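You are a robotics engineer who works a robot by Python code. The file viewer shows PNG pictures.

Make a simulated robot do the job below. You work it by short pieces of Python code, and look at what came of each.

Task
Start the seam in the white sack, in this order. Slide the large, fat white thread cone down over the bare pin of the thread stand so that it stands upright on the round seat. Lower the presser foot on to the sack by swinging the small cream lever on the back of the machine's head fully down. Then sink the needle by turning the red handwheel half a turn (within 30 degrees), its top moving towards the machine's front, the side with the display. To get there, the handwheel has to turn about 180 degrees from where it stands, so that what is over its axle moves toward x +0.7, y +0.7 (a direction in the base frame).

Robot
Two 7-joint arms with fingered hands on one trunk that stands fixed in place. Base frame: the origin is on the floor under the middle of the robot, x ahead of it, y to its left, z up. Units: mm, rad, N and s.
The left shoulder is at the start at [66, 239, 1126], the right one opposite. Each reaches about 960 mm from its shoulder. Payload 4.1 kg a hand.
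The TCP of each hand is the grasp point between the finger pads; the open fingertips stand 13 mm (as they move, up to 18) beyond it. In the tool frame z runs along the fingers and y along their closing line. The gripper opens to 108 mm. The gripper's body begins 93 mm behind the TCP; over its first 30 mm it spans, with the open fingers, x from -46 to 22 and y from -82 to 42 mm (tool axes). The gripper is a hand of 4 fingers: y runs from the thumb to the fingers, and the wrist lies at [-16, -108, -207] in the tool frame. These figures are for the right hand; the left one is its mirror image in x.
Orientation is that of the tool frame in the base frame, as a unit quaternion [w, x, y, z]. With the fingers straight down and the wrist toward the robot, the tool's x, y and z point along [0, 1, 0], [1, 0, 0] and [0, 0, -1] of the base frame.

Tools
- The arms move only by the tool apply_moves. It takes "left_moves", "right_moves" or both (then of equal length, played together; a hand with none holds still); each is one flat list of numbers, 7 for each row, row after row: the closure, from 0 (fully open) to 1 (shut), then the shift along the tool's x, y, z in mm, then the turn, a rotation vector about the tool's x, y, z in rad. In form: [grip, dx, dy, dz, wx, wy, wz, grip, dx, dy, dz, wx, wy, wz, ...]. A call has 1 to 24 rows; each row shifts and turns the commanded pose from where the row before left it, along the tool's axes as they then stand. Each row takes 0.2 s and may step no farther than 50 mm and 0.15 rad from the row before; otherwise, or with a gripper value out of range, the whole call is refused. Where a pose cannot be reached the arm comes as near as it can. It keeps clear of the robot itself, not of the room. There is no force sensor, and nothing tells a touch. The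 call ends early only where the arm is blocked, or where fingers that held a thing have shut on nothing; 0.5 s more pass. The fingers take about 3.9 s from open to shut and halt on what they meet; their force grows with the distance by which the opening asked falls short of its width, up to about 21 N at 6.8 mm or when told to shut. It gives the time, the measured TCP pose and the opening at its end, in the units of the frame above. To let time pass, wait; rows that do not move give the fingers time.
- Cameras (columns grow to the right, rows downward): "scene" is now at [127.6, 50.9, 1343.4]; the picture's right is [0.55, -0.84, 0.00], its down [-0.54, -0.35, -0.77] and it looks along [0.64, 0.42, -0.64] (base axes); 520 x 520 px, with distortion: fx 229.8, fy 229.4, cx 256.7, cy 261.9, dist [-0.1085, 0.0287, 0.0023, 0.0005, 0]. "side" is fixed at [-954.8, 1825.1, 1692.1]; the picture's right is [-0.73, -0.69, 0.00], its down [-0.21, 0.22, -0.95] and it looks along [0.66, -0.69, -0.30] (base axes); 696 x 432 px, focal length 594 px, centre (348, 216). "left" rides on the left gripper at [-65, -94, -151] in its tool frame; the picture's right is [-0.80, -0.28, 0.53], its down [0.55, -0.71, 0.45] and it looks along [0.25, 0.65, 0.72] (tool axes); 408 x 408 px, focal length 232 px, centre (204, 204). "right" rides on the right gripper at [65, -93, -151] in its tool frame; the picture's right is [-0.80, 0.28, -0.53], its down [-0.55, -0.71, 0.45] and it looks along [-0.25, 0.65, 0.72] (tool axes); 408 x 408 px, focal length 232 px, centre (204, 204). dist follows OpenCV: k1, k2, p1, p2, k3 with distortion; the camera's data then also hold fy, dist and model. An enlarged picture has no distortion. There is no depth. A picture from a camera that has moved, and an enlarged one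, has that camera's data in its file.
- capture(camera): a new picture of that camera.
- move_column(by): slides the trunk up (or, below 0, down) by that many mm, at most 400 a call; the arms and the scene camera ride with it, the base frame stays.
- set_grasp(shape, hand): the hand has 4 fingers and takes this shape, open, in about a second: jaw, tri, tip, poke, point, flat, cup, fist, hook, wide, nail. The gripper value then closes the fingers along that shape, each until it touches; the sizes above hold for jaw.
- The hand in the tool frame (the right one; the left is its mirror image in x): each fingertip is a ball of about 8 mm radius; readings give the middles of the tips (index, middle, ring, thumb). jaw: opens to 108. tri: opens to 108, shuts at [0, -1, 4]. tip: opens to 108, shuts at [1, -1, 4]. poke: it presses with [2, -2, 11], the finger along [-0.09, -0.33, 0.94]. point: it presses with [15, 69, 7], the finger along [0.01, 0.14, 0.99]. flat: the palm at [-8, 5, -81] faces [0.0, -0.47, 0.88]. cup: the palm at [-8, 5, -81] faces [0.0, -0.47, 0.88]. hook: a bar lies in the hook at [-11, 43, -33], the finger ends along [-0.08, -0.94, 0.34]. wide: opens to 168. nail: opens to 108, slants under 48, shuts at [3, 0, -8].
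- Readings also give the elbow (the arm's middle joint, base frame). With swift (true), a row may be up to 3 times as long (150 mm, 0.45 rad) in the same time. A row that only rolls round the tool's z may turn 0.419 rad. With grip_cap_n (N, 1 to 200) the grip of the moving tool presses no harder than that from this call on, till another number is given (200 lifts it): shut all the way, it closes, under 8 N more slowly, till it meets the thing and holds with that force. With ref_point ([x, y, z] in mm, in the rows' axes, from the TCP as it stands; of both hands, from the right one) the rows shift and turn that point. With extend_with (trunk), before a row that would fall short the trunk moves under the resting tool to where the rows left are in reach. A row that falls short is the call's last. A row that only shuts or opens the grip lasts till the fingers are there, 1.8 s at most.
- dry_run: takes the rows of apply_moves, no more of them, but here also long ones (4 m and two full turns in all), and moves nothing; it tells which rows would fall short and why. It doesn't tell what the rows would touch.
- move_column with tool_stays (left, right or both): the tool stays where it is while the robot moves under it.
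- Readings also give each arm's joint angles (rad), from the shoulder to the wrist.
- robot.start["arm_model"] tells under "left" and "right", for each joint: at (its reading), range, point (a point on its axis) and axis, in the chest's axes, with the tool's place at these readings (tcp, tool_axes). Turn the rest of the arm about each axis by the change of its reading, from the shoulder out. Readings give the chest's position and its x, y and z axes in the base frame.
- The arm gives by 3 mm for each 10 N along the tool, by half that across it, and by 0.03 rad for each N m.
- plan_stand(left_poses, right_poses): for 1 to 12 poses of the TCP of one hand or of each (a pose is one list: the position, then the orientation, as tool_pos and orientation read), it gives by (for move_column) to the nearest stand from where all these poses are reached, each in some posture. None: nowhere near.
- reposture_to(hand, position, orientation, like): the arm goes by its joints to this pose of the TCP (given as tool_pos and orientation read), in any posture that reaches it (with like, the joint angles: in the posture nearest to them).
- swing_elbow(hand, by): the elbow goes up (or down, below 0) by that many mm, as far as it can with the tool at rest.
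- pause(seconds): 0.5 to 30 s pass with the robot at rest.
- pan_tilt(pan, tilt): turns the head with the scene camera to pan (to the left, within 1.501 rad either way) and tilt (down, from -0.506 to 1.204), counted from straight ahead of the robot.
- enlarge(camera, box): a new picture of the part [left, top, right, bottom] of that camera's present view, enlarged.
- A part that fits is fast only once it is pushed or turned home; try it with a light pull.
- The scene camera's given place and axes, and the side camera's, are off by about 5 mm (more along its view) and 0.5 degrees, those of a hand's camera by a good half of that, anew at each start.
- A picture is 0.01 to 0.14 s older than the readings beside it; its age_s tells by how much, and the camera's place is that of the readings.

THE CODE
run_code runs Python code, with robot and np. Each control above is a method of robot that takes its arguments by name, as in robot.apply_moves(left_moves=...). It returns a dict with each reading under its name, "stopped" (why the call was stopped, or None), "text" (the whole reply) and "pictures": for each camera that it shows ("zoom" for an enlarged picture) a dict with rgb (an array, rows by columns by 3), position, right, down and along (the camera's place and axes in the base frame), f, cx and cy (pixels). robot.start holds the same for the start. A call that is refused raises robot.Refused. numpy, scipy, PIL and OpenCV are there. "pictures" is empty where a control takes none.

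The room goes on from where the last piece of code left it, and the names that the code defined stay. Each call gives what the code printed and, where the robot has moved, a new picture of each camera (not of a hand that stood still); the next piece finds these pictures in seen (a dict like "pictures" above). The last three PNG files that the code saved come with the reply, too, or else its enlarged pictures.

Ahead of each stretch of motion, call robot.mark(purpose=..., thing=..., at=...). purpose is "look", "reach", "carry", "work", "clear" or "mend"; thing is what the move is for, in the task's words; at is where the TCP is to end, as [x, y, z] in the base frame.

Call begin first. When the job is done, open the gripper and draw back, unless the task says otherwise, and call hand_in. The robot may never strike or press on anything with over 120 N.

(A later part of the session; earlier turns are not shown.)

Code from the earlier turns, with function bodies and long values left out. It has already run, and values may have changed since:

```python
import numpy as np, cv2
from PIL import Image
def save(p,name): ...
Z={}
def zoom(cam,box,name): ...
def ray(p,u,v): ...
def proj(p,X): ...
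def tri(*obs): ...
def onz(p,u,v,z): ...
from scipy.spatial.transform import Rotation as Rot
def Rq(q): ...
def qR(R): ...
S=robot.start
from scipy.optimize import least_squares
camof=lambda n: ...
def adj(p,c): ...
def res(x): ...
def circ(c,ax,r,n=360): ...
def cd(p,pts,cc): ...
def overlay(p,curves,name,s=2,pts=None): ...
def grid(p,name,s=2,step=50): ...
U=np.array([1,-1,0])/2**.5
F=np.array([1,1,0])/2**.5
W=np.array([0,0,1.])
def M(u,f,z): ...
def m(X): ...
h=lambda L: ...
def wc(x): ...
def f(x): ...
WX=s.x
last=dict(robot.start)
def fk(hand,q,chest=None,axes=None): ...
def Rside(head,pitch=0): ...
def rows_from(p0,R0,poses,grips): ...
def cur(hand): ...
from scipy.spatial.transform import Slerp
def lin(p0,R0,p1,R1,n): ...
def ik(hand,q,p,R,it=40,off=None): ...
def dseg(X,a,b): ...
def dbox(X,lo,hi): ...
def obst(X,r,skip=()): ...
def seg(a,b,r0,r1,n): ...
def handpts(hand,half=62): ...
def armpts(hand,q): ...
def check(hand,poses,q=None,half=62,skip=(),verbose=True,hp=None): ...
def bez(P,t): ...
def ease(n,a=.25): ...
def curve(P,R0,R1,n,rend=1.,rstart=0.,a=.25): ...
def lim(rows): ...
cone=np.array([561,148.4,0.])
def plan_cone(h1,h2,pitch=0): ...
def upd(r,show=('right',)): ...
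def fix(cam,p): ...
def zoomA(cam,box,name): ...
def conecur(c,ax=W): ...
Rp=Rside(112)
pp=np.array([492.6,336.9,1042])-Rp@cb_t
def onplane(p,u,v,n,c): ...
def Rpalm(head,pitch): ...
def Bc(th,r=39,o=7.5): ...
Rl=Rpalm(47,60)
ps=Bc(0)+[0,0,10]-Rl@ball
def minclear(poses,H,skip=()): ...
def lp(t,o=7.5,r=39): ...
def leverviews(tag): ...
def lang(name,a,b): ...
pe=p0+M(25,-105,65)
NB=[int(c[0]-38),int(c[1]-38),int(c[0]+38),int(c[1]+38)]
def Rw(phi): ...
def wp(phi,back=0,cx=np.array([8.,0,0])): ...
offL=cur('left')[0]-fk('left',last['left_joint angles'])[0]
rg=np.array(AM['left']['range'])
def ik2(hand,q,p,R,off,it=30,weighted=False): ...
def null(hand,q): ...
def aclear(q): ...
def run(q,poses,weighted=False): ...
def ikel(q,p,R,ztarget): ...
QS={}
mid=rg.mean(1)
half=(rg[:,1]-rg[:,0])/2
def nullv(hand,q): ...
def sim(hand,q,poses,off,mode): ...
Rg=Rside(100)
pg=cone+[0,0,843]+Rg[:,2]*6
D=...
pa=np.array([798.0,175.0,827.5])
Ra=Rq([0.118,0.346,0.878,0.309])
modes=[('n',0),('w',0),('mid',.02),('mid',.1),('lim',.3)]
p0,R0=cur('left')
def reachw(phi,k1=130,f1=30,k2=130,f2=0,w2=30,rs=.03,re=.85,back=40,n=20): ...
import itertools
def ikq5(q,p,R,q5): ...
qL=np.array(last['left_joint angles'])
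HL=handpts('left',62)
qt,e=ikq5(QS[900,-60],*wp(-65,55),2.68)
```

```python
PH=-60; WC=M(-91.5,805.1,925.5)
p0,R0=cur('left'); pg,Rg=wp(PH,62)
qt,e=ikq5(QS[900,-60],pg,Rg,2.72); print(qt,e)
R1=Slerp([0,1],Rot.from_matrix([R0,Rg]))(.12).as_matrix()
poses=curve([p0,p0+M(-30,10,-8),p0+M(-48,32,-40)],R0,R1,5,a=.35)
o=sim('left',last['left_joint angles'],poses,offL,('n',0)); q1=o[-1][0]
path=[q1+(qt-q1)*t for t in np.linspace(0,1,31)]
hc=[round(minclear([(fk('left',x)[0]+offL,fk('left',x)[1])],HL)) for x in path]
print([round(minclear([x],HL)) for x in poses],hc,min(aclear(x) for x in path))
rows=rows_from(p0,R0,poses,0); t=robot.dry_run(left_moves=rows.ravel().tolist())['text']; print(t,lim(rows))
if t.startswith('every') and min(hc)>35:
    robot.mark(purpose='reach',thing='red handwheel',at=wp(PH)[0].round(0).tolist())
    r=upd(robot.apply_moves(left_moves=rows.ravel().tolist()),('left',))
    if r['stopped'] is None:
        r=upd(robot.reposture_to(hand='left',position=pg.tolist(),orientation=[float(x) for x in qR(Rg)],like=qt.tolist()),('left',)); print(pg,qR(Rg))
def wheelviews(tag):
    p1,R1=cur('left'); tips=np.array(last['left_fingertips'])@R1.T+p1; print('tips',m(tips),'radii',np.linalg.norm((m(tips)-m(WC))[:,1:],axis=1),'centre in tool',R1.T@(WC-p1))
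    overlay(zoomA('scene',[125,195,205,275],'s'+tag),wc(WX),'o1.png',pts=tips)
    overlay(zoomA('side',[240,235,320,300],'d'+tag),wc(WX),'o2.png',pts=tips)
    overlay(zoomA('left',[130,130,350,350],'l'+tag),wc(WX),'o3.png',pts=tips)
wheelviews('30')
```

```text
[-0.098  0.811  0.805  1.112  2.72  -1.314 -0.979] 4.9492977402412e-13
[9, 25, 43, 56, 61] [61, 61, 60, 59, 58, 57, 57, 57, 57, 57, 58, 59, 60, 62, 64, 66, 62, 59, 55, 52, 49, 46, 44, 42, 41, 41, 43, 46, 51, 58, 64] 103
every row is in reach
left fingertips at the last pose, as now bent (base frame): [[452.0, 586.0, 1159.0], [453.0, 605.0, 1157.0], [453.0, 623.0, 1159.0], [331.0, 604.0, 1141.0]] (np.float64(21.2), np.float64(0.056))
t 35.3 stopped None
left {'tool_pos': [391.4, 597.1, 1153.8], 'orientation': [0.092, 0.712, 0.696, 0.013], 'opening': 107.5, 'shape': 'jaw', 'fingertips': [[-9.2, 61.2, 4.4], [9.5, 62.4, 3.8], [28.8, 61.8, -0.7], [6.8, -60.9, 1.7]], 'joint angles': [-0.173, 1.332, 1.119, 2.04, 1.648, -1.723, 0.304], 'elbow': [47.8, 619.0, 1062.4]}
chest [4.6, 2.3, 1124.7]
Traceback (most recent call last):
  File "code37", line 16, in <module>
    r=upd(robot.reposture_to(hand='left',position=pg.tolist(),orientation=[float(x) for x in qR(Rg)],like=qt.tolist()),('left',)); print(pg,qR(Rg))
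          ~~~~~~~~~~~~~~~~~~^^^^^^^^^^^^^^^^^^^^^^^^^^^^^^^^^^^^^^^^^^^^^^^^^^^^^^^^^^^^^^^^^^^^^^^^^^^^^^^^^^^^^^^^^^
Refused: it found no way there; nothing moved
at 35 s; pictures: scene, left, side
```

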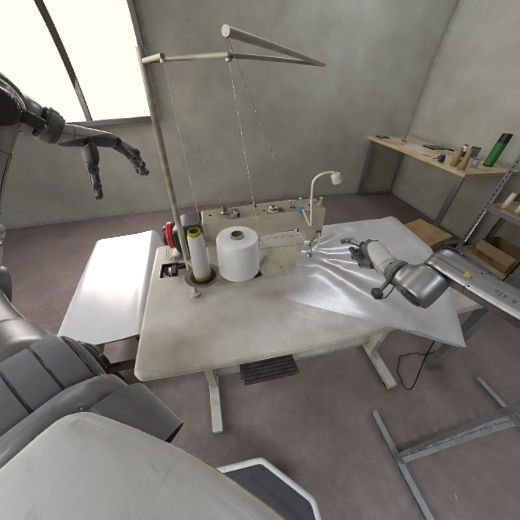

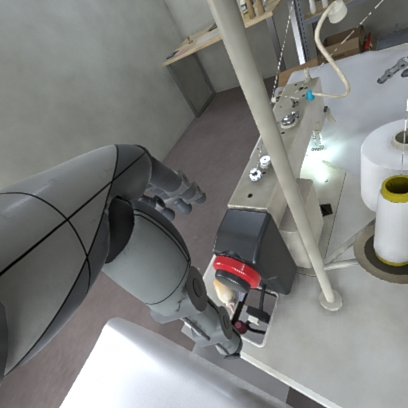

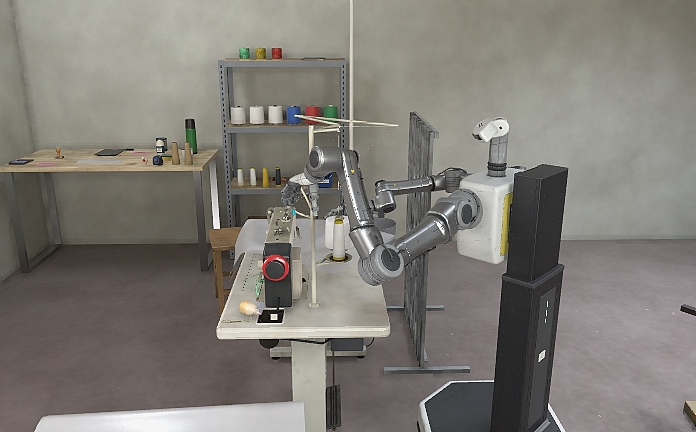

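```python
def wheelviews(tag):
    p1,R1=cur('left'); tips=np.array(last['left_fingertips'])@R1.T+p1; print('tips',m(tips),'radii',np.linalg.norm((m(tips)-m(WC))[:,1:],axis=1),'centre in tool',R1.T@(WC-p1))
    overlay(zoomA('scene',[125,195,205,275],'s'+tag),wc(WX),'o1.png',pts=tips)
    overlay(zoomA('side',[240,235,320,300],'d'+tag),wc(WX),'o2.png',pts=tips)
    overlay(zoomA('left',[130,130,350,350],'l'+tag),wc(WX),'o3.png',pts=tips)
print('pred',q1,'real',last['left_joint angles'])
p0,R0=cur('left'); qL=np.array(last['left_joint angles']); offL=p0-fk('left',qL)[0]; print(offL)
def swing(q,p,R,by):
    z0=fk('left',q)[2][3][2]
    for _ in range(400):
        if fk('left',q)[2][3][2]>=z0+by: break
        q,e=ik2('left',q+.02*null('left',q),p,R,offL)
    return q
def reach2(ph,back=45,n=16):
    pg,Rg=wp(ph,back); return curve([p0,p0+M(-25,35,-70),pg-U*65+W*25,pg],R0,Rg,n,rend=.9)
for by in (80,120,160,200,240):
    qs=swing(qL,p0,R0,by); print(by,qs.round(2),fk('left',qs)[2][3].round(0),aclear(qs))
    for ph in (-80,-65,-50):
        a=reach2(ph); b=[wp(ph,d) for d in (20,0)]+[wp(ph+d) for d in np.linspace(0,185,19)[1:]]+[wp(ph+185,d) for d in (20,50,80)]
        res_=[]
        for md in [modes[2],modes[1],modes[0]]:
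            o=sim('left',qs,a+b,offL,md); res_.append((min(aclear(x[0]) for x in o),round(float(max(x[1] for x in o)),2)))
        print('    ',ph,res_,o[len(a)-1][0].round(2),m(fk('left',o[len(a)-1][0])[2][3]).round(0),o[-4][0].round(2))
```

```text
pred [-0.176  1.329  1.113  2.038  1.65  -1.718  0.301] real [-0.173, 1.332, 1.119, 2.04, 1.648, -1.723, 0.304]
[ 2.338  1.282 -2.753]
80 [-0.76  1.45  1.38  2.02  1.8  -1.37  0.25] [ -28.  612. 1144.] 170
     -80 [(-14, 0.0), (17, 0.0), (17, 0.0)] [ 0.16  0.73  1.07  0.97  2.42 -1.67 -1.13] [-262.  463.  864.] [-0.06  1.63 -0.16  1.26  2.67 -1.27  1.89]
     -65 [(-16, 0.0), (12, 0.0), (12, 0.0)] [ 0.07  0.66  1.05  1.16  2.4  -1.45 -0.88] [-272.  430.  842.] [ 0.13  1.54 -0.21  1.11  2.61 -1.52  2.12]
     -50 [(-14, 0.0), (21, 0.0), (21, 0.0)] [-0.02  0.63  1.    1.33  2.35 -1.23 -0.61] [-288.  402.  832.] [ 0.28  1.45 -0.25  0.93  2.59 -1.76  2.33]
120 [-1.04  1.47  1.53  2.02  1.86 -1.23  0.22] [ -51.  603. 1184.] 170
     -80 [(-3, 0.0), (50, 0.0), (42, 0.0)] [ 0.11  0.77  0.96  0.94  2.54 -1.64 -1.2 ] [-280.  461.  873.] [-0.05  1.64 -0.17  1.25  2.68 -1.27  1.88]
     -65 [(-2, 0.0), (54, 0.0), (39, 0.0)] [ 0.01  0.72  0.93  1.13  2.54 -1.4  -0.96] [-296.  427.  855.] [ 0.14  1.55 -0.24  1.11  2.63 -1.51  2.11]
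     -50 [(3, 0.0), (62, 0.0), (57, 0.0)] [-0.09  0.71  0.89  1.3   2.51 -1.17 -0.71] [-318.  399.  850.] [ 0.3   1.46 -0.3   0.93  2.62 -1.75  2.31]
160 [-1.18  1.47  1.61  2.01  1.9  -1.16  0.19] [ -60.  597. 1203.] 170
     -80 [(3, 0.0), (50, 0.0), (49, 0.0)] [ 0.09  0.79  0.92  0.93  2.58 -1.63 -1.22] [-286.  460.  877.] [-0.05  1.64 -0.16  1.25  2.68 -1.27  1.89]
     -65 [(4, 0.0), (54, 0.0), (49, 0.0)] [-0.01  0.74  0.89  1.12  2.59 -1.38 -0.98] [-304.  427.  860.] [ 0.14  1.55 -0.25  1.1   2.63 -1.51  2.1 ]
     -50 [(12, 0.0), (62, 0.0), (62, 0.0)] [-0.12  0.73  0.85  1.28  2.57 -1.15 -0.74] [-327.  399.  857.] [ 0.3   1.47 -0.31  0.93  2.62 -1.75  2.31]
200 [-1.18  1.47  1.61  2.01  1.9  -1.16  0.19] [ -60.  597. 1203.] 170
     -80 [(3, 0.0), (50, 0.0), (49, 0.0)] [ 0.09  0.79  0.92  0.93  2.58 -1.63 -1.22] [-286.  460.  877.] [-0.05  1.64 -0.16  1.25  2.68 -1.27  1.89]
     -65 [(4, 0.0), (54, 0.0), (49, 0.0)] [-0.01  0.74  0.89  1.12  2.59 -1.38 -0.98] [-304.  427.  860.] [ 0.14  1.55 -0.25  1.1   2.63 -1.51  2.1 ]
     -50 [(12, 0.0), (62, 0.0), (62, 0.0)] [-0.12  0.73  0.85  1.28  2.57 -1.15 -0.74] [-327.  399.  857.] [ 0.3   1.47 -0.31  0.93  2.62 -1.75  2.31]
240 [-1.18  1.47  1.61  2.01  1.9  -1.16  0.19] [ -60.  597. 1203.] 170
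     -80 [(3, 0.0), (50, 0.0), (49, 0.0)] [ 0.09  0.79  0.92  0.93  2.58 -1.63 -1.22] [-286.  460.  877.] [-0.05  1.64 -0.16  1.25  2.68 -1.27  1.89]
     -65 [(4, 0.0), (54, 0.0), (49, 0.0)] [-0.01  0.74  0.89  1.12  2.59 -1.38 -0.98] [-304.  427.  860.] [ 0.14  1.55 -0.25  1.1   2.63 -1.51  2.1 ]
     -50 [(12, 0.0), (62, 0.0), (62, 0.0)] [-0.12  0.73  0.85  1.28  2.57 -1.15 -0.74] [-327.  399.  857.] [ 0.3   1.47 -0.31  0.93  2.62 -1.75  2.31]
at 35 s; pictures: none, as the robot has not moved
```

```python
for ph in (-60,-52):
    a=reach2(ph); b=[wp(ph,d) for d in (20,0)]+[wp(ph+d) for d in np.linspace(0,185,19)[1:]]+[wp(ph+185,d) for d in (20,50,80)]
    o0=sim('left',qL,a,offL,modes[0])
    for k in (7,8,9,10):
        q=o0[k][0]; print(ph,k,m(a[k][0]).round(0),q.round(2),m(fk('left',q)[2][3]).round(0),'clear',aclear(q),'hand',round(minclear(a,HL)))
        for by in (50,70,90):
            qs=swing(q,*a[k],by); res_=[]
            for md in [modes[2],modes[4],modes[0]]:
                o=sim('left',qs,a[k+1:]+b,offL,md); res_.append((min(aclear(x[0]) for x in o),round(float(max(x[1] for x in o)),2)))
            print('     by',by,qs.round(2),res_,'max q5 %.2f'%max(x[0][4] for x in o),o[-4][0].round(2))
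```

```text
-60 7 [-174.  755. 1038.] [-0.01  0.78  1.23  1.79  1.79 -1.49 -0.17] [-318.  429.  872.] clear 88 hand 48
     by 50 [-0.31  0.92  1.09  1.77  2.05 -1.16 -0.29] [(-13, 0.0), (-1, 0.0), (-1, 0.0)] max q5 2.53 [ 0.14  1.47 -0.11  1.07  2.53 -1.62  2.23]
     by 70 [-0.38  0.96  1.07  1.76  2.12 -1.1  -0.33] [(-7, 0.0), (9, 0.0), (11, 0.0)] max q5 2.68 [ 0.18  1.51 -0.22  1.05  2.6  -1.6   2.19]
     by 90 [-0.46  1.    1.04  1.74  2.21 -1.03 -0.39] [(1, 0.0), (16, 0.0), (25, 0.0)] max q5 2.82 [ 0.19  1.52 -0.26  1.05  2.62 -1.59  2.18]
-60 8 [-175.  764. 1019.] [ 0.03  0.72  1.25  1.71  1.85 -1.48 -0.26] [-298.  427.  856.] clear 63 hand 48
     by 50 [-0.28  0.87  1.06  1.67  2.16 -1.16 -0.41] [(-9, 0.0), (6, 0.0), (6, 0.0)] max q5 2.62 [ 0.16  1.5  -0.18  1.06  2.58 -1.61  2.2 ]
     by 70 [-0.35  0.92  1.02  1.66  2.25 -1.09 -0.47] [(0, 0.0), (15, 0.0), (21, 0.0)] max q5 2.80 [ 0.19  1.52 -0.26  1.05  2.62 -1.59  2.18]
     by 90 [-0.41  0.97  0.99  1.64  2.35 -1.03 -0.54] [(10, 0.0), (20, 0.0), (37, 0.0)] max q5 2.84 [ 0.2   1.52 -0.27  1.05  2.63 -1.59  2.17]
-60 9 [-175.  773.  999.] [ 0.07  0.67  1.27  1.61  1.91 -1.49 -0.34] [-277.  428.  844.] clear 40 hand 48
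     by 50 [-0.24  0.84  1.03  1.56  2.29 -1.16 -0.55] [(-1, 0.0), (13, 0.0), (17, 0.0)] max q5 2.75 [ 0.19  1.52 -0.25  1.05  2.62 -1.6   2.18]
     by 70 [-0.31  0.89  0.97  1.54  2.4  -1.1  -0.62] [(12, 0.0), (20, 0.0), (36, 0.0)] max q5 2.83 [ 0.2   1.52 -0.27  1.05  2.63 -1.59  2.17]
     by 90 [-0.37  0.95  0.92  1.52  2.51 -1.05 -0.7 ] [(26, 0.0), (27, 0.0), (56, 0.0)] max q5 2.83 [ 0.2   1.52 -0.27  1.05  2.63 -1.59  2.17]
-60 10 [-173.  782.  980.] [ 0.12  0.63  1.3   1.5   1.97 -1.51 -0.43] [-257.  432.  836.] clear 21 hand 48
     by 50 [-0.2   0.82  0.98  1.43  2.42 -1.19 -0.69] [(12, 0.0), (19, 0.0), (33, 0.0)] max q5 2.80 [ 0.19  1.52 -0.26  1.05  2.62 -1.59  2.18]
     by 70 [-0.27  0.88  0.9   1.4   2.55 -1.14 -0.77] [(30, 0.0), (28, 0.0), (56, 0.0)] max q5 2.84 [ 0.2   1.52 -0.27  1.05  2.63 -1.59  2.17]
     by 90 [-0.32  0.94  0.84  1.38  2.67 -1.11 -0.86] [(47, 0.0), (36, 0.0), (56, 0.0)] max q5 2.83 [ 0.2   1.52 -0.27  1.05  2.63 -1.59  2.17]
-52 7 [-174.  756. 1039.] [-0.02  0.78  1.22  1.81  1.77 -1.48 -0.08] [-323.  427.  874.] clear 93 hand 48
     by 50 [-0.31  0.92  1.09  1.78  2.01 -1.16 -0.18] [(-15, 0.0), (-2, 0.0), (-2, 0.0)] max q5 2.49 [ 0.22  1.41 -0.09  0.98  2.49 -1.76  2.36]
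     by 70 [-0.39  0.96  1.07  1.77  2.08 -1.09 -0.23] [(-8, 0.0), (12, 0.0), (12, 0.0)] max q5 2.60 [ 0.25  1.45 -0.21  0.96  2.57 -1.73  2.31]
     by 90 [-0.47  1.01  1.04  1.76  2.17 -1.02 -0.28] [(3, 0.0), (24, 0.0), (29, 0.0)] max q5 2.78 [ 0.28  1.47 -0.29  0.95  2.61 -1.72  2.29]
-52 8 [-175.  765. 1019.] [ 0.01  0.72  1.24  1.73  1.82 -1.46 -0.15] [-303.  424.  857.] clear 66 hand 48
     by 50 [-0.28  0.87  1.06  1.7   2.11 -1.14 -0.29] [(-10, 0.0), (6, 0.0), (6, 0.0)] max q5 2.54 [ 0.24  1.44 -0.17  0.97  2.54 -1.74  2.33]
     by 70 [-0.36  0.92  1.02  1.68  2.2  -1.07 -0.35] [(1, 0.0), (21, 0.0), (23, 0.0)] max q5 2.72 [ 0.27  1.47 -0.27  0.95  2.6  -1.72  2.29]
     by 90 [-0.43  0.97  0.99  1.67  2.3  -1.   -0.41] [(13, 0.0), (29, 0.0), (41, 0.0)] max q5 2.80 [ 0.28  1.48 -0.29  0.95  2.62 -1.72  2.28]
-52 9 [-175.  774. 1000.] [ 0.05  0.66  1.26  1.64  1.87 -1.46 -0.23] [-282.  424.  843.] clear 42 hand 48
     by 50 [-0.26  0.83  1.03  1.6   2.23 -1.12 -0.41] [(-1, 0.0), (18, 0.0), (18, 0.0)] max q5 2.66 [ 0.26  1.46 -0.24  0.96  2.59 -1.73  2.3 ]
     by 70 [-0.33  0.89  0.98  1.58  2.34 -1.06 -0.48] [(14, 0.0), (29, 0.0), (39, 0.0)] max q5 2.83 [ 0.28  1.48 -0.3   0.95  2.62 -1.72  2.28]
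     by 90 [-0.38  0.94  0.93  1.56  2.44 -1.01 -0.55] [(28, 0.0), (35, 0.0), (57, 0.0)] max q5 2.84 [ 0.28  1.48 -0.3   0.95  2.62 -1.72  2.28]
-52 10 [-173.  782.  980.] [ 0.1   0.62  1.28  1.55  1.92 -1.46 -0.3 ] [-261.  425.  833.] clear 21 hand 48
     by 50 [-0.23  0.81  0.98  1.49  2.36 -1.13 -0.54] [(13, 0.0), (27, 0.0), (34, 0.0)] max q5 2.82 [ 0.28  1.48 -0.3   0.95  2.62 -1.72  2.28]
     by 70 [-0.29  0.86  0.92  1.46  2.48 -1.08 -0.61] [(30, 0.0), (35, 0.0), (56, 0.0)] max q5 2.83 [ 0.28  1.48 -0.3   0.95  2.62 -1.72  2.28]
     by 90 [-0.34  0.92  0.86  1.44  2.6  -1.04 -0.7 ] [(48, 0.0), (43, 0.0), (61, 0.0)] max q5 2.81 [ 0.28  1.48 -0.3   0.95  2.62 -1.72  2.28]
at 35 s; pictures: none, as the robot has not moved
```

```python
PH=-55
a=reach2(PH); k=8
b=[wp(PH,d) for d in (20,0)]+[wp(PH+d) for d in np.linspace(0,185,19)[1:]]+[wp(PH+185,d) for d in (20,50,80)]
first=curve([p0,p0+M(-22,30,-62),a[k][0]],R0,a[k][1],9,a=.3)
q=sim('left',qL,first,offL,modes[0])[-1][0]; print(q.round(2),aclear(q),minclear(first,HL))
for by in (100,115,130):
    qs=swing(q,*a[k],by); o=sim('left',qs,a[k+1:]+b,offL,modes[0]); print(by,qs.round(2),min(aclear(x[0]) for x in o),max(x[1] for x in o),o[len(a)-k-2][0].round(2))
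rows=rows_from(p0,R0,first,0); t=robot.dry_run(left_moves=rows.ravel().tolist())['text']; print(t,lim(rows))
if t.startswith('every') and lim(rows)[1]<.15:
    r=upd(robot.apply_moves(left_moves=rows.ravel().tolist()),('left',))
    if r['stopped'] is None:
        r=upd(robot.swing_elbow(hand='left',by=115),('left',))
```

```text
[ 0.02  0.72  1.24  1.72  1.83 -1.47 -0.19] 65 63.257340285766034
100 [-0.45  0.99  0.98  1.65  2.36 -0.99 -0.49] 46 0.00016562966851291517 [-0.06  0.7   0.91  1.25  2.51 -1.25 -0.79]
115 [-0.5   1.03  0.95  1.64  2.44 -0.96 -0.55] 59 0.0001857840917180845 [-0.08  0.73  0.87  1.23  2.57 -1.23 -0.82]
130 [-0.54  1.06  0.94  1.62  2.51 -0.93 -0.59] 59 0.00016691192212957162 [-0.1   0.76  0.83  1.22  2.63 -1.22 -0.86]
every row is in reach
left fingertips at the last pose, as now bent (base frame): [[458.0, 665.0, 1064.0], [465.0, 680.0, 1055.0], [469.0, 697.0, 1047.0], [379.0, 657.0, 970.0]] (np.float64(23.5), np.float64(0.138))
t 37.6 stopped None
left {'tool_pos': [417.1, 661.7, 1016.5], 'orientation': [0.513, 0.64, 0.571, 0.046], 'opening': 107.5, 'shape': 'jaw', 'fingertips': [[-9.2, 61.2, 4.4], [9.5, 62.4, 3.8], [28.8, 61.8, -0.7], [6.8, -60.9, 1.7]], 'joint angles': [0.01, 0.714, 1.236, 1.726, 1.84, -1.463, -0.199], 'elbow': [83.3, 509.4, 857.0]}
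chest [4.6, 2.3, 1124.7]
t 39.0 stopped None
left {'tool_pos': [417.1, 663.3, 1016.3], 'orientation': [0.512, 0.639, 0.572, 0.045], 'opening': 107.6, 'shape': 'jaw', 'fingertips': [[-9.2, 61.2, 4.4], [9.5, 62.4, 3.8], [28.8, 61.8, -0.7], [6.8, -60.9, 1.7]], 'joint angles': [-0.48, 1.009, 0.956, 1.644, 2.414, -0.969, -0.534], 'elbow': [-50.5, 567.0, 969.6]}
chest [2.0, 1.7, 1125.2]
at 39 s; pictures: scene, left, side
```

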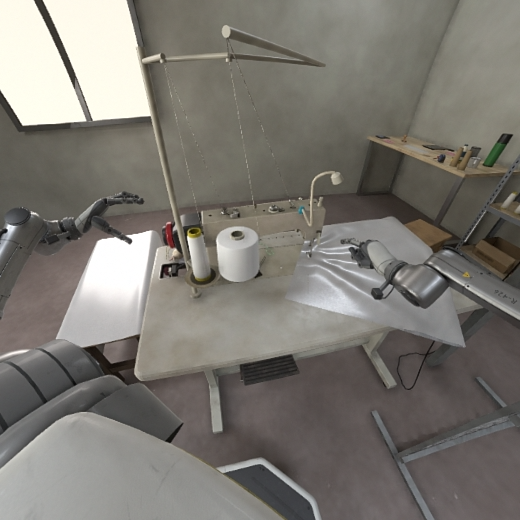

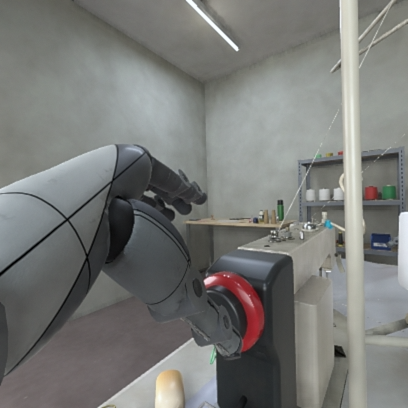

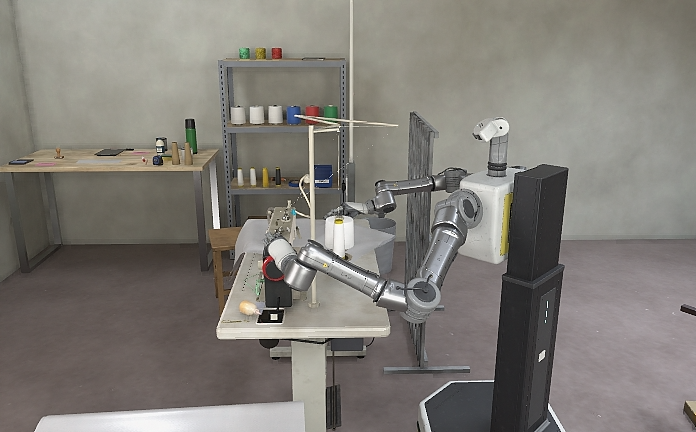

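```python
p0,R0=cur('left'); qL=np.array(last['left_joint angles']); offL=p0-fk('left',qL)[0]
pg,Rg=wp(PH,24)
a=curve([p0,p0+M(0,18,-40),pg-U*55+W*3,pg],R0,Rg,10,rend=.8,a=.3)
b=[wp(PH,d) for d in (12,0)]+[wp(PH+d) for d in np.linspace(0,185,19)[1:]]+[wp(PH+185,d) for d in (20,50,80)]
o=sim('left',qL,a+b,offL,modes[0]); ac=[aclear(x[0]) for x in o]; print(ac,max(x[1] for x in o)); print([round(minclear([x],HL)) for x in a+b]);print([round(minclear([x],HL,('machine',))) for x in a+b])
def wheelclear(p,R):
    X=m(HL[:,:3]@R.T+p); rr=np.linalg.norm(X[:,1:]-m(WC)[1:],axis=1)
    d1=np.hypot(np.maximum(0,-97-X[:,0]),np.maximum(0,rr-44.5)); d2=np.hypot(np.maximum(0,-113-X[:,0]),np.maximum(0,rr-33.5)); return round((np.minimum(d1,d2)-HL[:,3]).min())
wcl=[wheelclear(*x) for x in a];print(wcl)
rows=rows_from(p0,R0,a,0); t=robot.dry_run(left_moves=rows_from(p0,R0,a+b[1::2],0).ravel().tolist())['text']; print(t,lim(rows))
if t.startswith('every') and lim(rows)[1]<.15 and min(ac)>40 and min(wcl)>6:
    r=upd(robot.apply_moves(left_moves=rows.ravel().tolist()),('left',)); print(pg,o[len(a)-1][0])
    wheelviews('30')
```

```text
[234, 220, 197, 168, 138, 110, 83, 72, 68, 66, 61, 56, 67, 77, 89, 104, 120, 137, 154, 169, 167, 165, 165, 165, 166, 167, 167, 166, 165, 164, 184, 213, 236] 0.00017552630080653952
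[89, 86, 82, 77, 71, 63, 53, 40, 30, 27, 14, 2, 2, 2, 3, 7, 10, 9, 5, 2, 3, 3, 2, 3, 2, 2, 2, 2, 2, 2, 22, 52, 80]
[141, 145, 147, 144, 124, 106, 93, 85, 77, 74, 66, 57, 64, 73, 68, 66, 65, 65, 66, 58, 51, 46, 45, 48, 49, 47, 47, 51, 58, 67, 69, 72, 80]
[84, 79, 71, 63, 53, 41, 28, 21, 17, 14]
every row is in reach
left fingertips at the last pose, as now bent (base frame): [[454.0, 648.0, 870.0], [443.0, 637.0, 881.0], [431.0, 630.0, 893.0], [499.0, 697.0, 974.0]] (np.float64(17.3), np.float64(0.085))
t 41.5 stopped None
left {'tool_pos': [484.0, 645.5, 931.9], 'orientation': [0.705, 0.542, 0.453, 0.063], 'opening': 107.6, 'shape': 'jaw', 'fingertips': [[-9.2, 61.2, 4.4], [9.5, 62.4, 3.8], [28.8, 61.8, -0.7], [6.8, -60.9, 1.7]], 'joint angles': [-0.037, 0.677, 0.897, 1.297, 2.487, -1.204, -0.782], 'elbow': [76.4, 499.5, 840.1]}
chest [3.7, 3.0, 1123.6]
[482.987 646.329 930.089] [-0.063  0.7    0.856  1.289  2.542 -1.184 -0.813]
tips [[-109.908  826.033  987.422]
 [-110.487  842.076  977.739]
 [-114.962  857.586  966.227]
 [-112.391  769.521  878.006]] radii [65.365 64.001 66.434 59.343] centre in tool [ 8.954 -1.629 22.684]
at 41 s; pictures: scene, left, side, o1.png, o2.png, o3.png
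```

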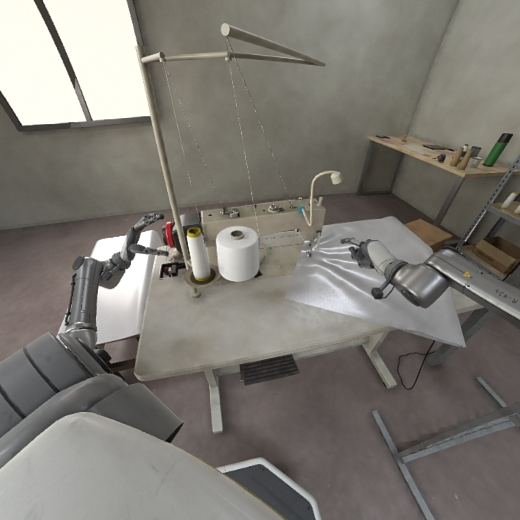

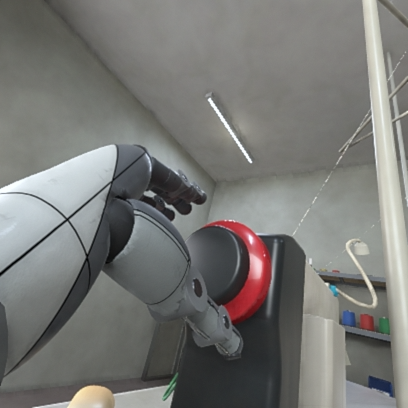

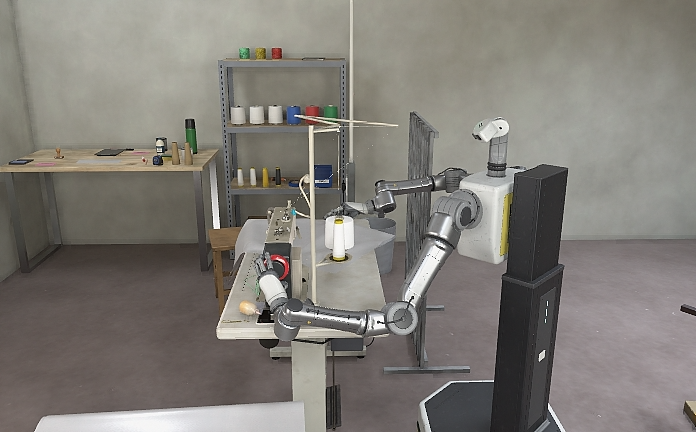

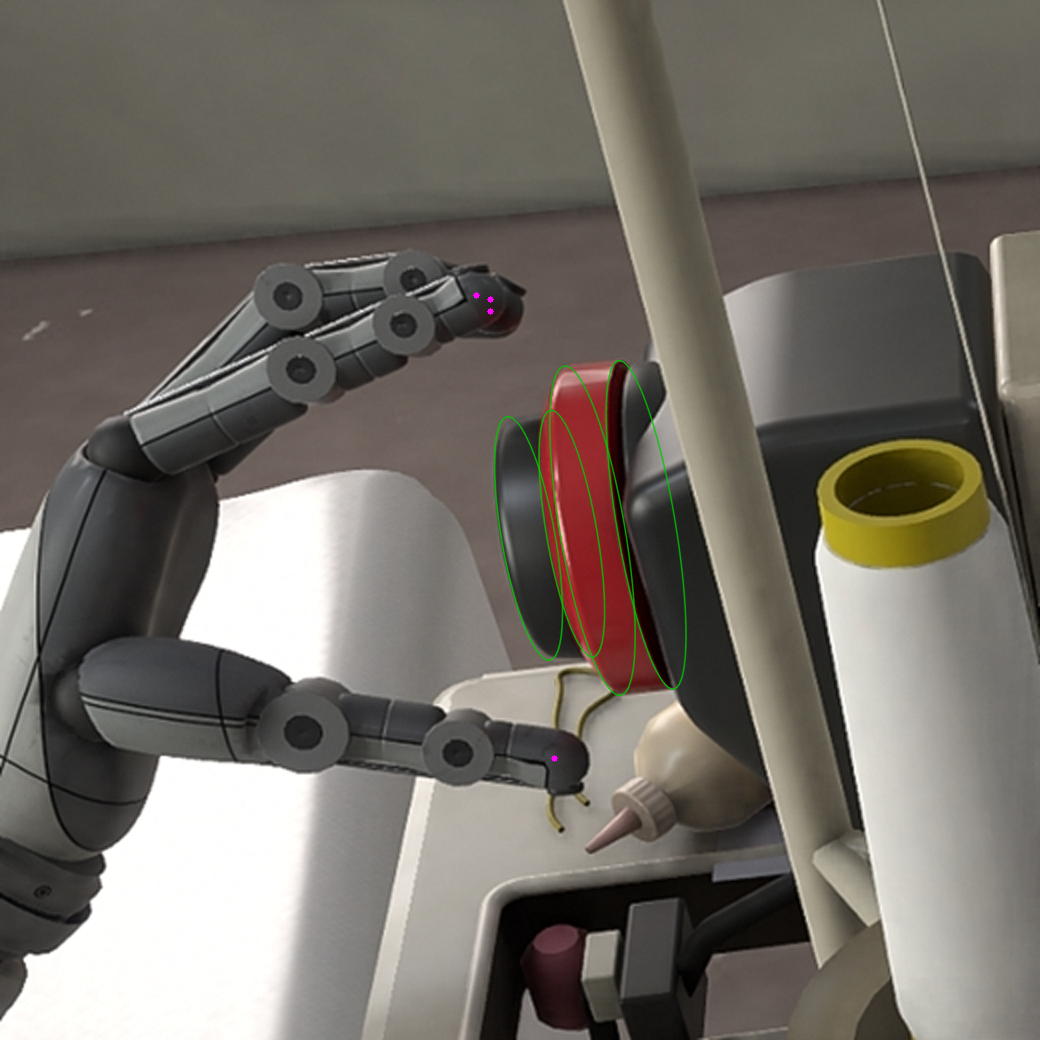

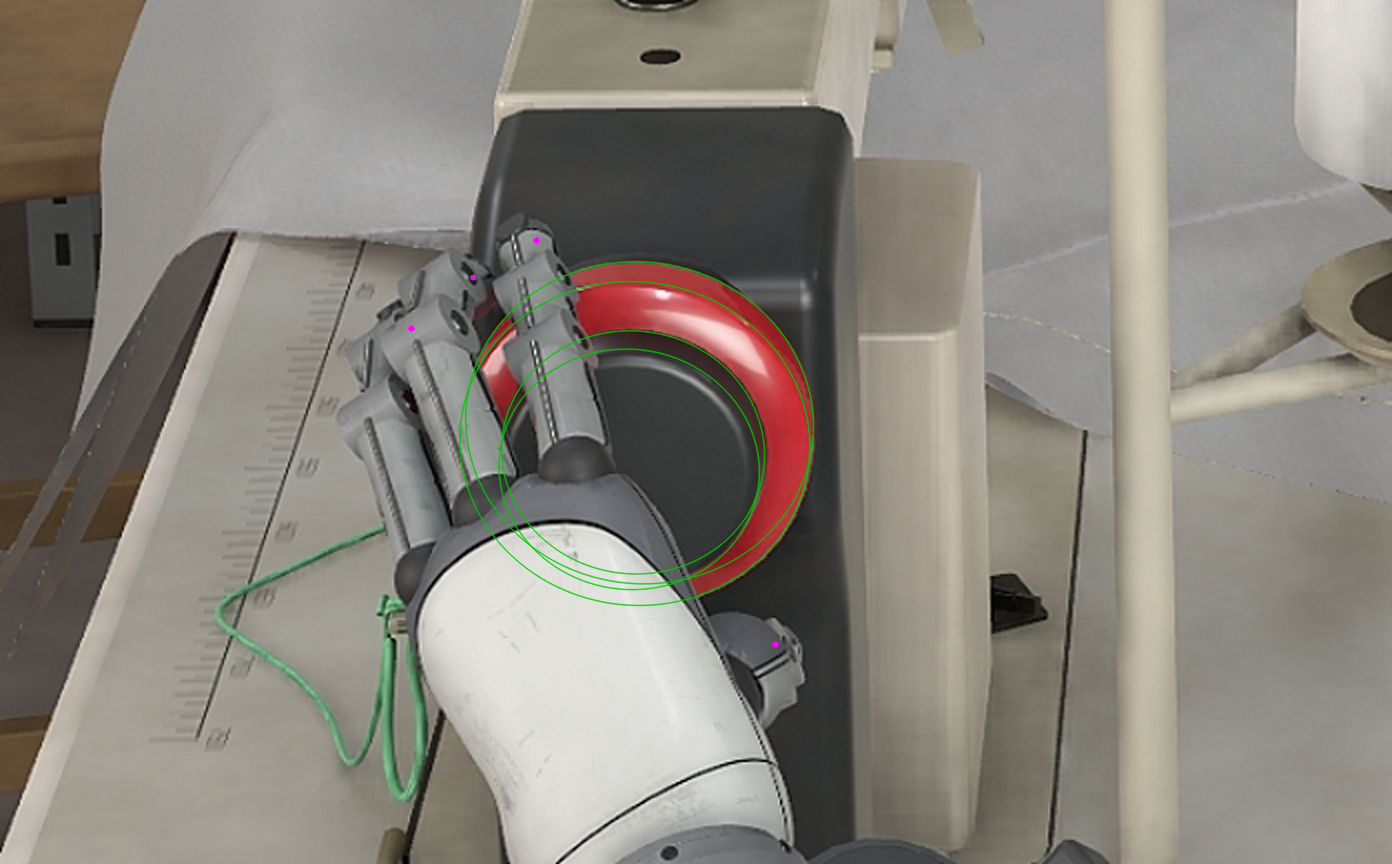

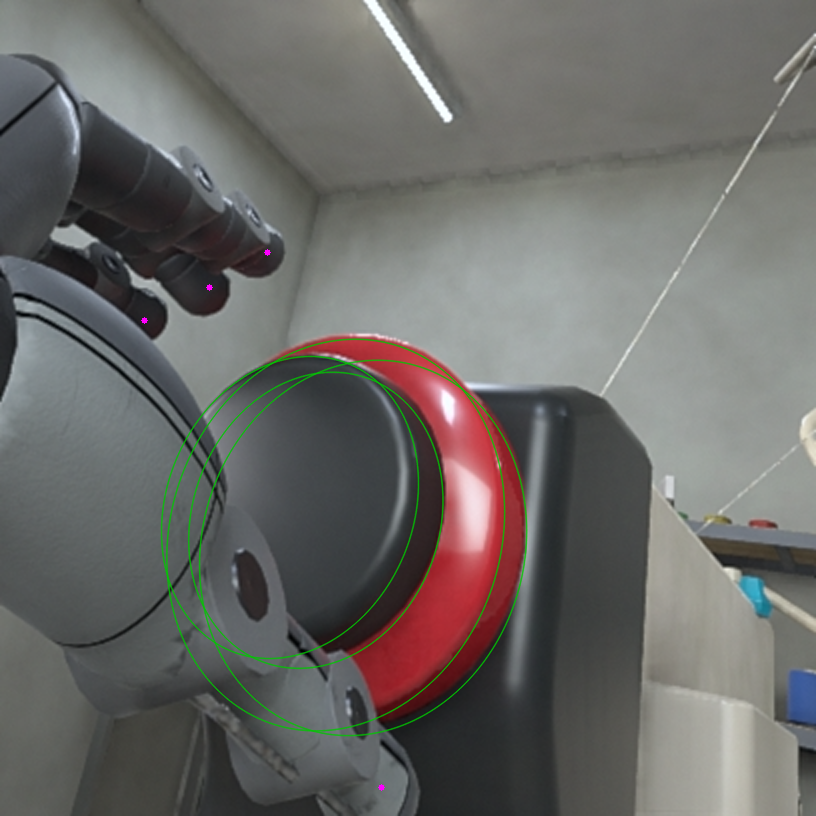

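```python
zoomA('scene',[295,222,335,262],'s31n'); zoomA('right',NB,'r31n')
WC=M(-91.5,805.1,926.2)
p0,R0=cur('left')
poses=[wp(PH,d) for d in (18,9,3,0)]+[wp(PH,0)]
r=upd(robot.apply_moves(left_moves=rows_from(p0,R0,poses,[0,0,0,.04,1]).ravel().tolist()),('left',)); print(poses[-1][0])
wheelviews('31')
```

```text
t 44.2 stopped None
left {'tool_pos': [498.6, 630.5, 930.8], 'orientation': [0.705, 0.54, 0.457, 0.059], 'opening': 84.0, 'shape': 'jaw', 'fingertips': [[-8.7, 45.7, 3.8], [10.3, 48.9, 4.2], [27.3, 43.6, 0.5], [6.0, -50.2, 2.5]], 'joint angles': [-0.028, 0.654, 0.867, 1.346, 2.468, -1.152, -0.773], 'elbow': [78.7, 490.8, 835.1]}
chest [3.8, 2.9, 1123.6]
[499.958 629.358 930.789]
tips [[-89.478 817.82  973.072]
 [-89.085 835.153 964.657]
 [-92.789 845.924 950.478]
 [-90.754 774.162 886.429]] radii [48.567 48.807 47.497 50.387] centre in tool [8.13  0.143 1.77 ]
at 44 s; pictures: scene, left, side, o1.png, o2.png, o3.png
```

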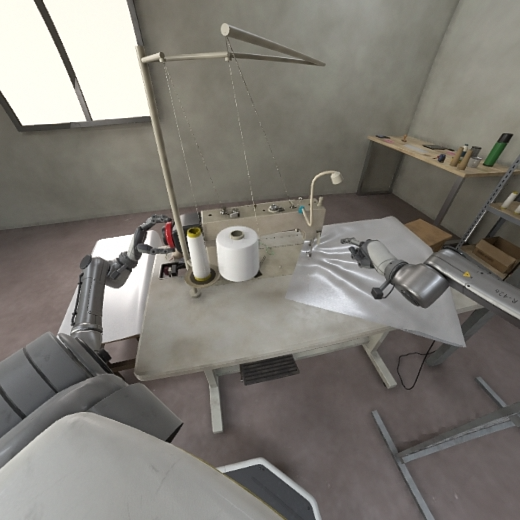

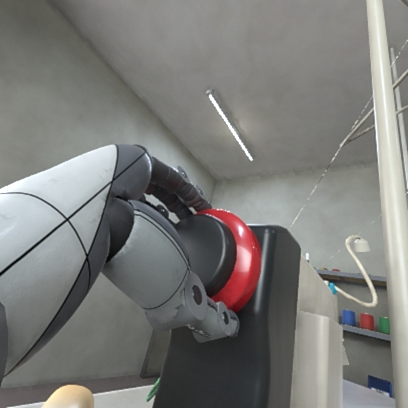

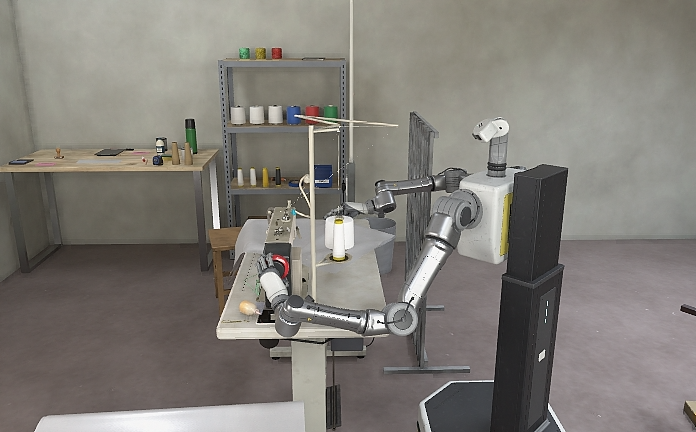

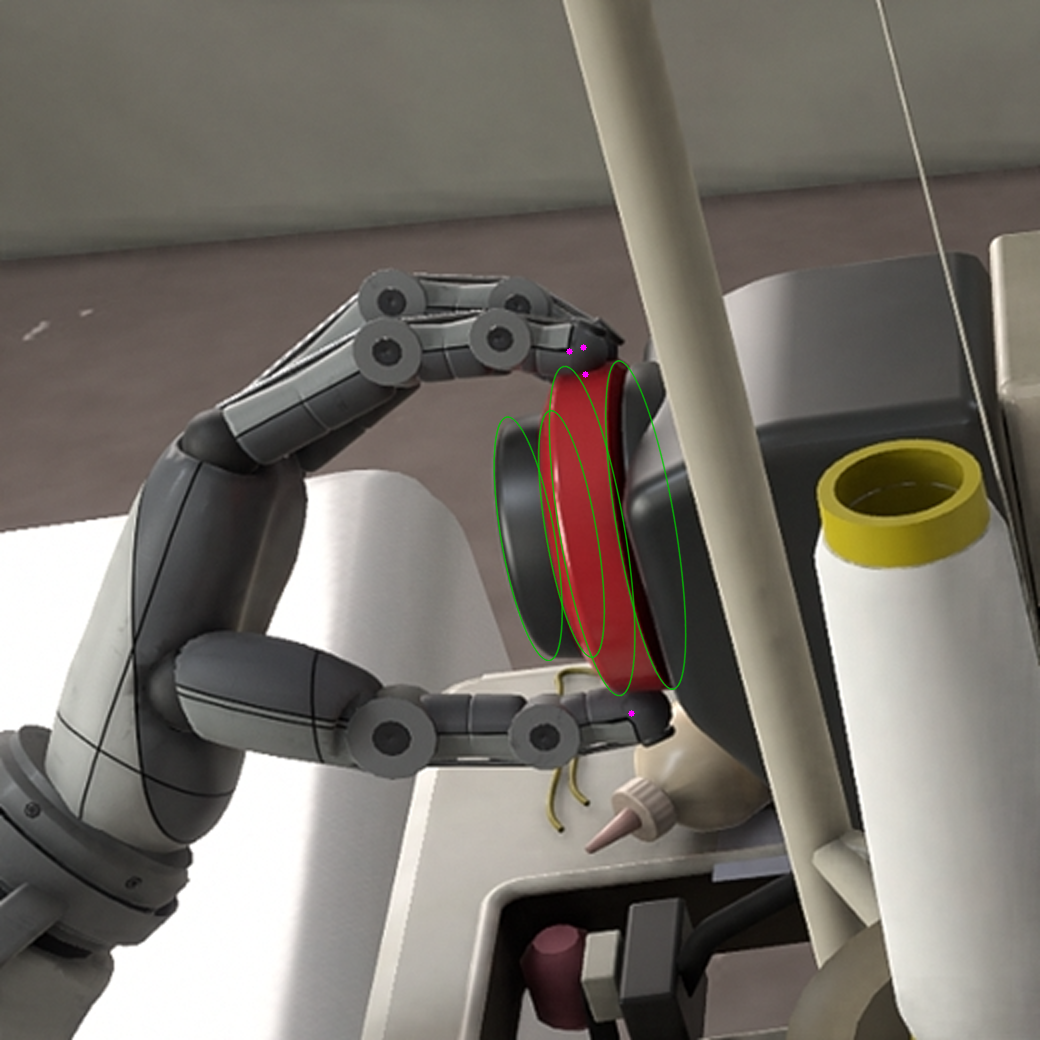

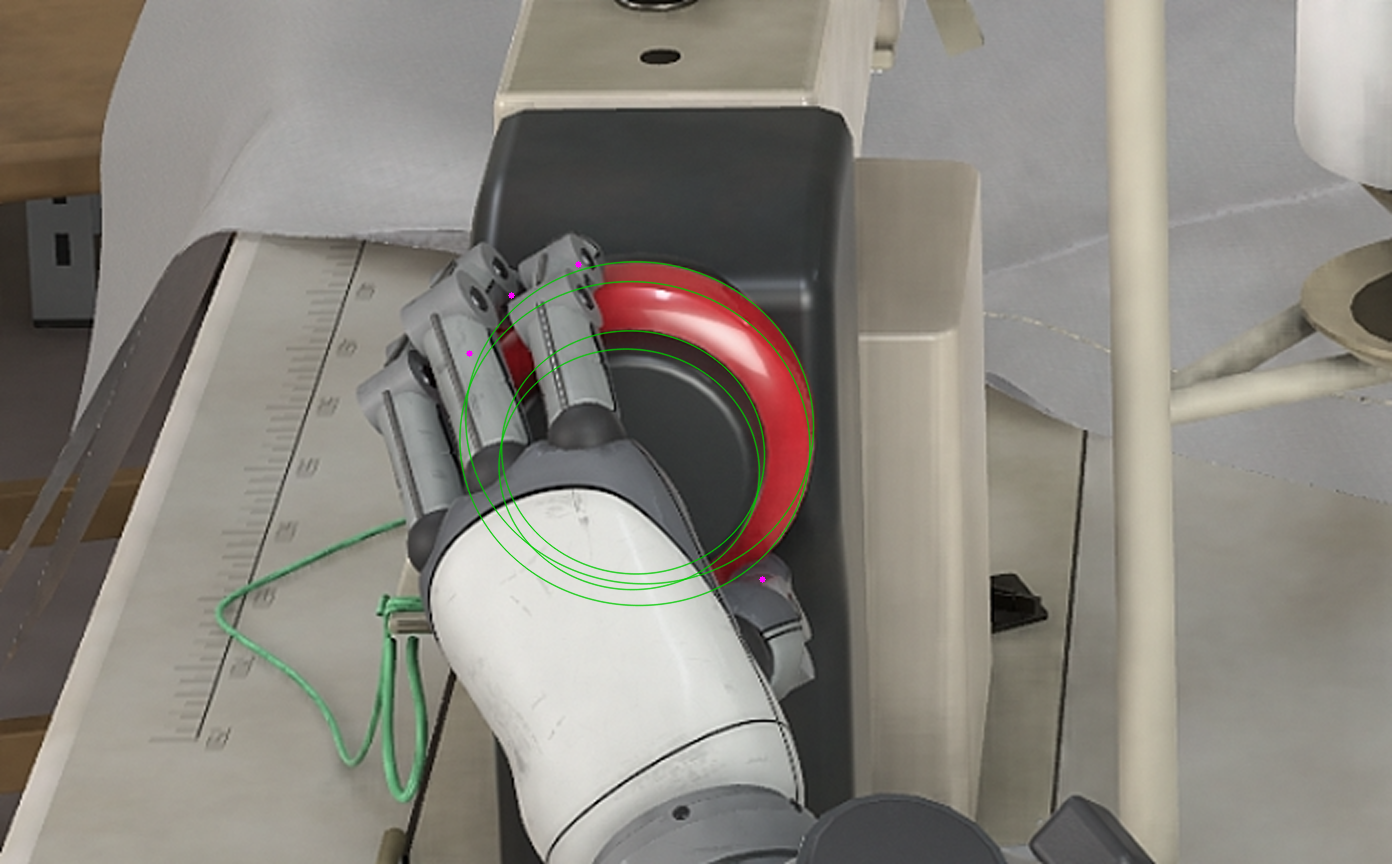

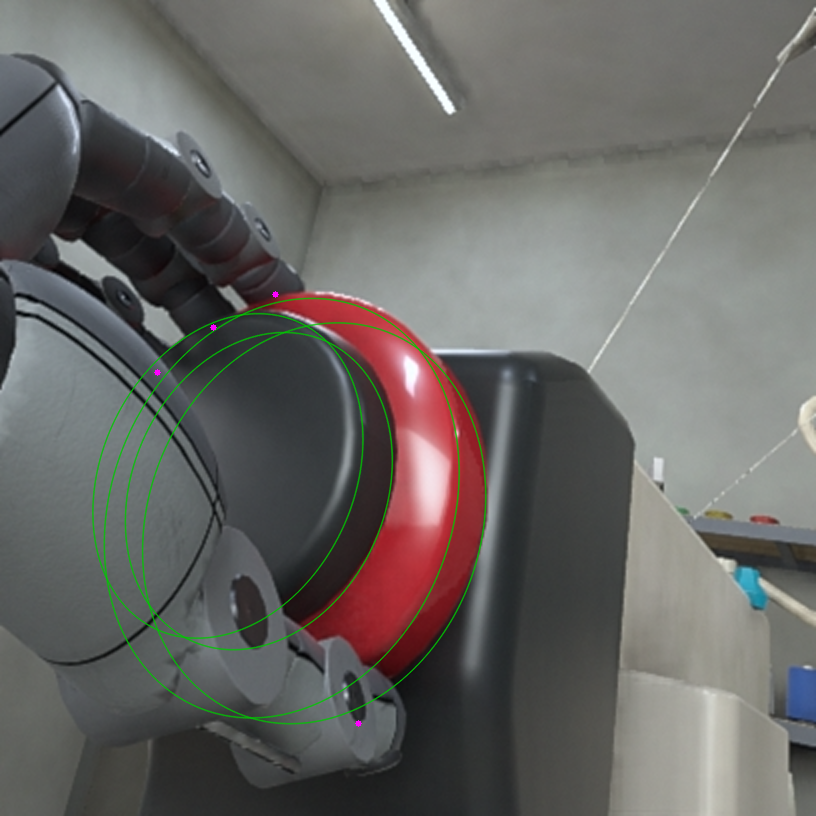

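```python
pW,RW=cur('left'); qL=np.array(last['left_joint angles']); offL=pW-fk('left',qL)[0]
def tp(d):
    Q=Rot.from_rotvec(-U*np.radians(d)).as_matrix(); return (WC+Q@(pW-WC),Q@RW)
print('top moves toward',np.cross(-U,W), np.abs(tp(90)[1]-Rw(PH+90)).max())
A1=[3,9,17,26,35,44,53,62,71,79,86,90]; A2=[94,101,110,119,128,137,146,155,164,172,178,182]
o=sim('left',qL,[tp(d) for d in A1+A2],offL,modes[0]); ac=[aclear(x[0]) for x in o]; print(ac,max(x[1] for x in o),o[-1][0])
o2=sim('left',qL,[tp(d) for d in A1+A2],offL,modes[2]); ac2=[aclear(x[0]) for x in o2]; print(ac2)
t=robot.dry_run(left_moves=rows_from(pW,RW,[tp(d) for d in A1+A2],1).ravel().tolist())['text']; print(t)
rows=rows_from(pW,RW,[tp(d) for d in A1],1); print(lim(rows)); print(rows[:5])
```

```text
top moves toward [ 0.707  0.707 -0.   ] 0.006519497791336759
[50, 64, 74, 85, 96, 110, 124, 139, 154, 167, 169, 168, 168, 167, 166, 166, 167, 168, 169, 169, 168, 167, 166, 166] 0.00019353097775804724 [ 0.221  1.51  -0.27   1.019  2.621 -1.636  2.211]
[46, 57, 74, 85, 96, 110, 124, 139, 154, 167, 169, 168, 168, 167, 166, 166, 167, 168, 169, 169, 168, 167, 166, 166]
every row is in reach
left fingertips at the last pose, as now bent (base frame): [[497.0, 622.0, 879.0], [485.0, 610.0, 888.0], [474.0, 605.0, 903.0], [529.0, 656.0, 965.0]]
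(np.float64(1.3), np.float64(0.157))
[[ 1.     0.004  0.426  0.     0.     0.    -0.052]
 [ 1.     0.03   0.851  0.     0.     0.    -0.105]
 [ 1.     0.059  1.133  0.     0.     0.    -0.14 ]
 [ 1.     0.078  1.274  0.     0.     0.    -0.157]
 [ 1.     0.078  1.274  0.     0.     0.    -0.157]]
at 44 s; pictures: scene, side
```

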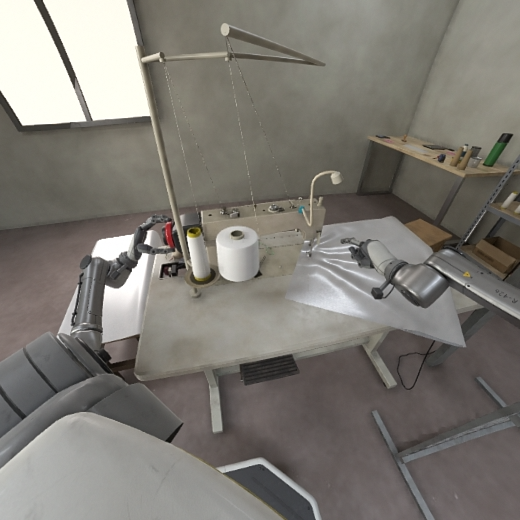

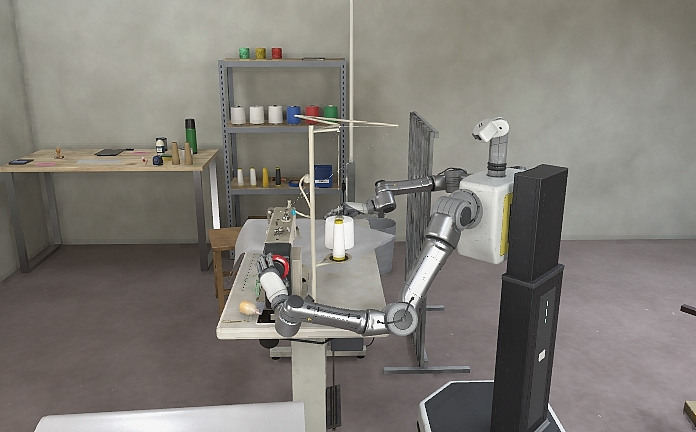

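```python
A1=[3,9,17,25.4,33.8,42.2,50.6,59,67.4,75.5,82.5,87.5,90]
robot.mark(purpose='work',thing='red handwheel',at=tp(181)[0].round(0).tolist())
r=upd(robot.apply_moves(left_moves=rows_from(pW,RW,[tp(d) for d in A1],1).ravel().tolist()),('left',)); print(tp(90)[0])
def turned(): 
    y0=RW[:,1];y1=cur('left')[1][:,1]; return np.degrees(np.arctan2(np.cross(y0,y1)@-U,y0@y1))%360
print('hand turned',turned())
def views2(tag,prev):
    p1,R1=cur('left'); tips=np.array(last['left_fingertips'])@R1.T+p1; print('tips',m(tips),'centre in tool',R1.T@(WC-p1))
    overlay(zoomA('scene',[125,195,205,275],'s'+tag),[],'o1.png',pts=tips)
    zoomA('scene',[295,222,335,262],'s'+tag+'n'); zoomA('right',NB,'r'+tag+'n')
    Image.fromarray(np.hstack([Z['s'+t+'n']['rgb'] for t in prev+[tag]])).save('o2.png')
    Image.fromarray(np.hstack([Z['r'+t+'n']['rgb'] for t in prev+[tag]])).save('o3.png')
views2('32',['31'])
```

```text
t 47.4 stopped None
left {'tool_pos': [506.1, 637.8, 932.1], 'orientation': [0.542, 0.057, 0.704, -0.454], 'opening': 82.3, 'shape': 'jaw', 'fingertips': [[-9.3, 45.7, 5.0], [10.5, 48.4, 3.7], [27.0, 44.0, 0.0], [6.3, -51.3, 3.7]], 'joint angles': [-0.653, 1.381, 0.459, 1.749, 2.389, -0.375, 1.056], 'elbow': [-23.6, 610.9, 1088.2]}
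chest [4.4, 2.3, 1125.3]
[506.594 638.494 932.906]
hand turned 89.86511164978327
tips [[-88.42  851.559 913.271]
 [-89.634 842.306 895.553]
 [-93.227 829.149 884.631]
 [-89.117 763.389 956.624]] centre in tool [6.996 0.335 1.592]
at 47 s; pictures: scene, left, side, o1.png, o2.png, o3.png
```

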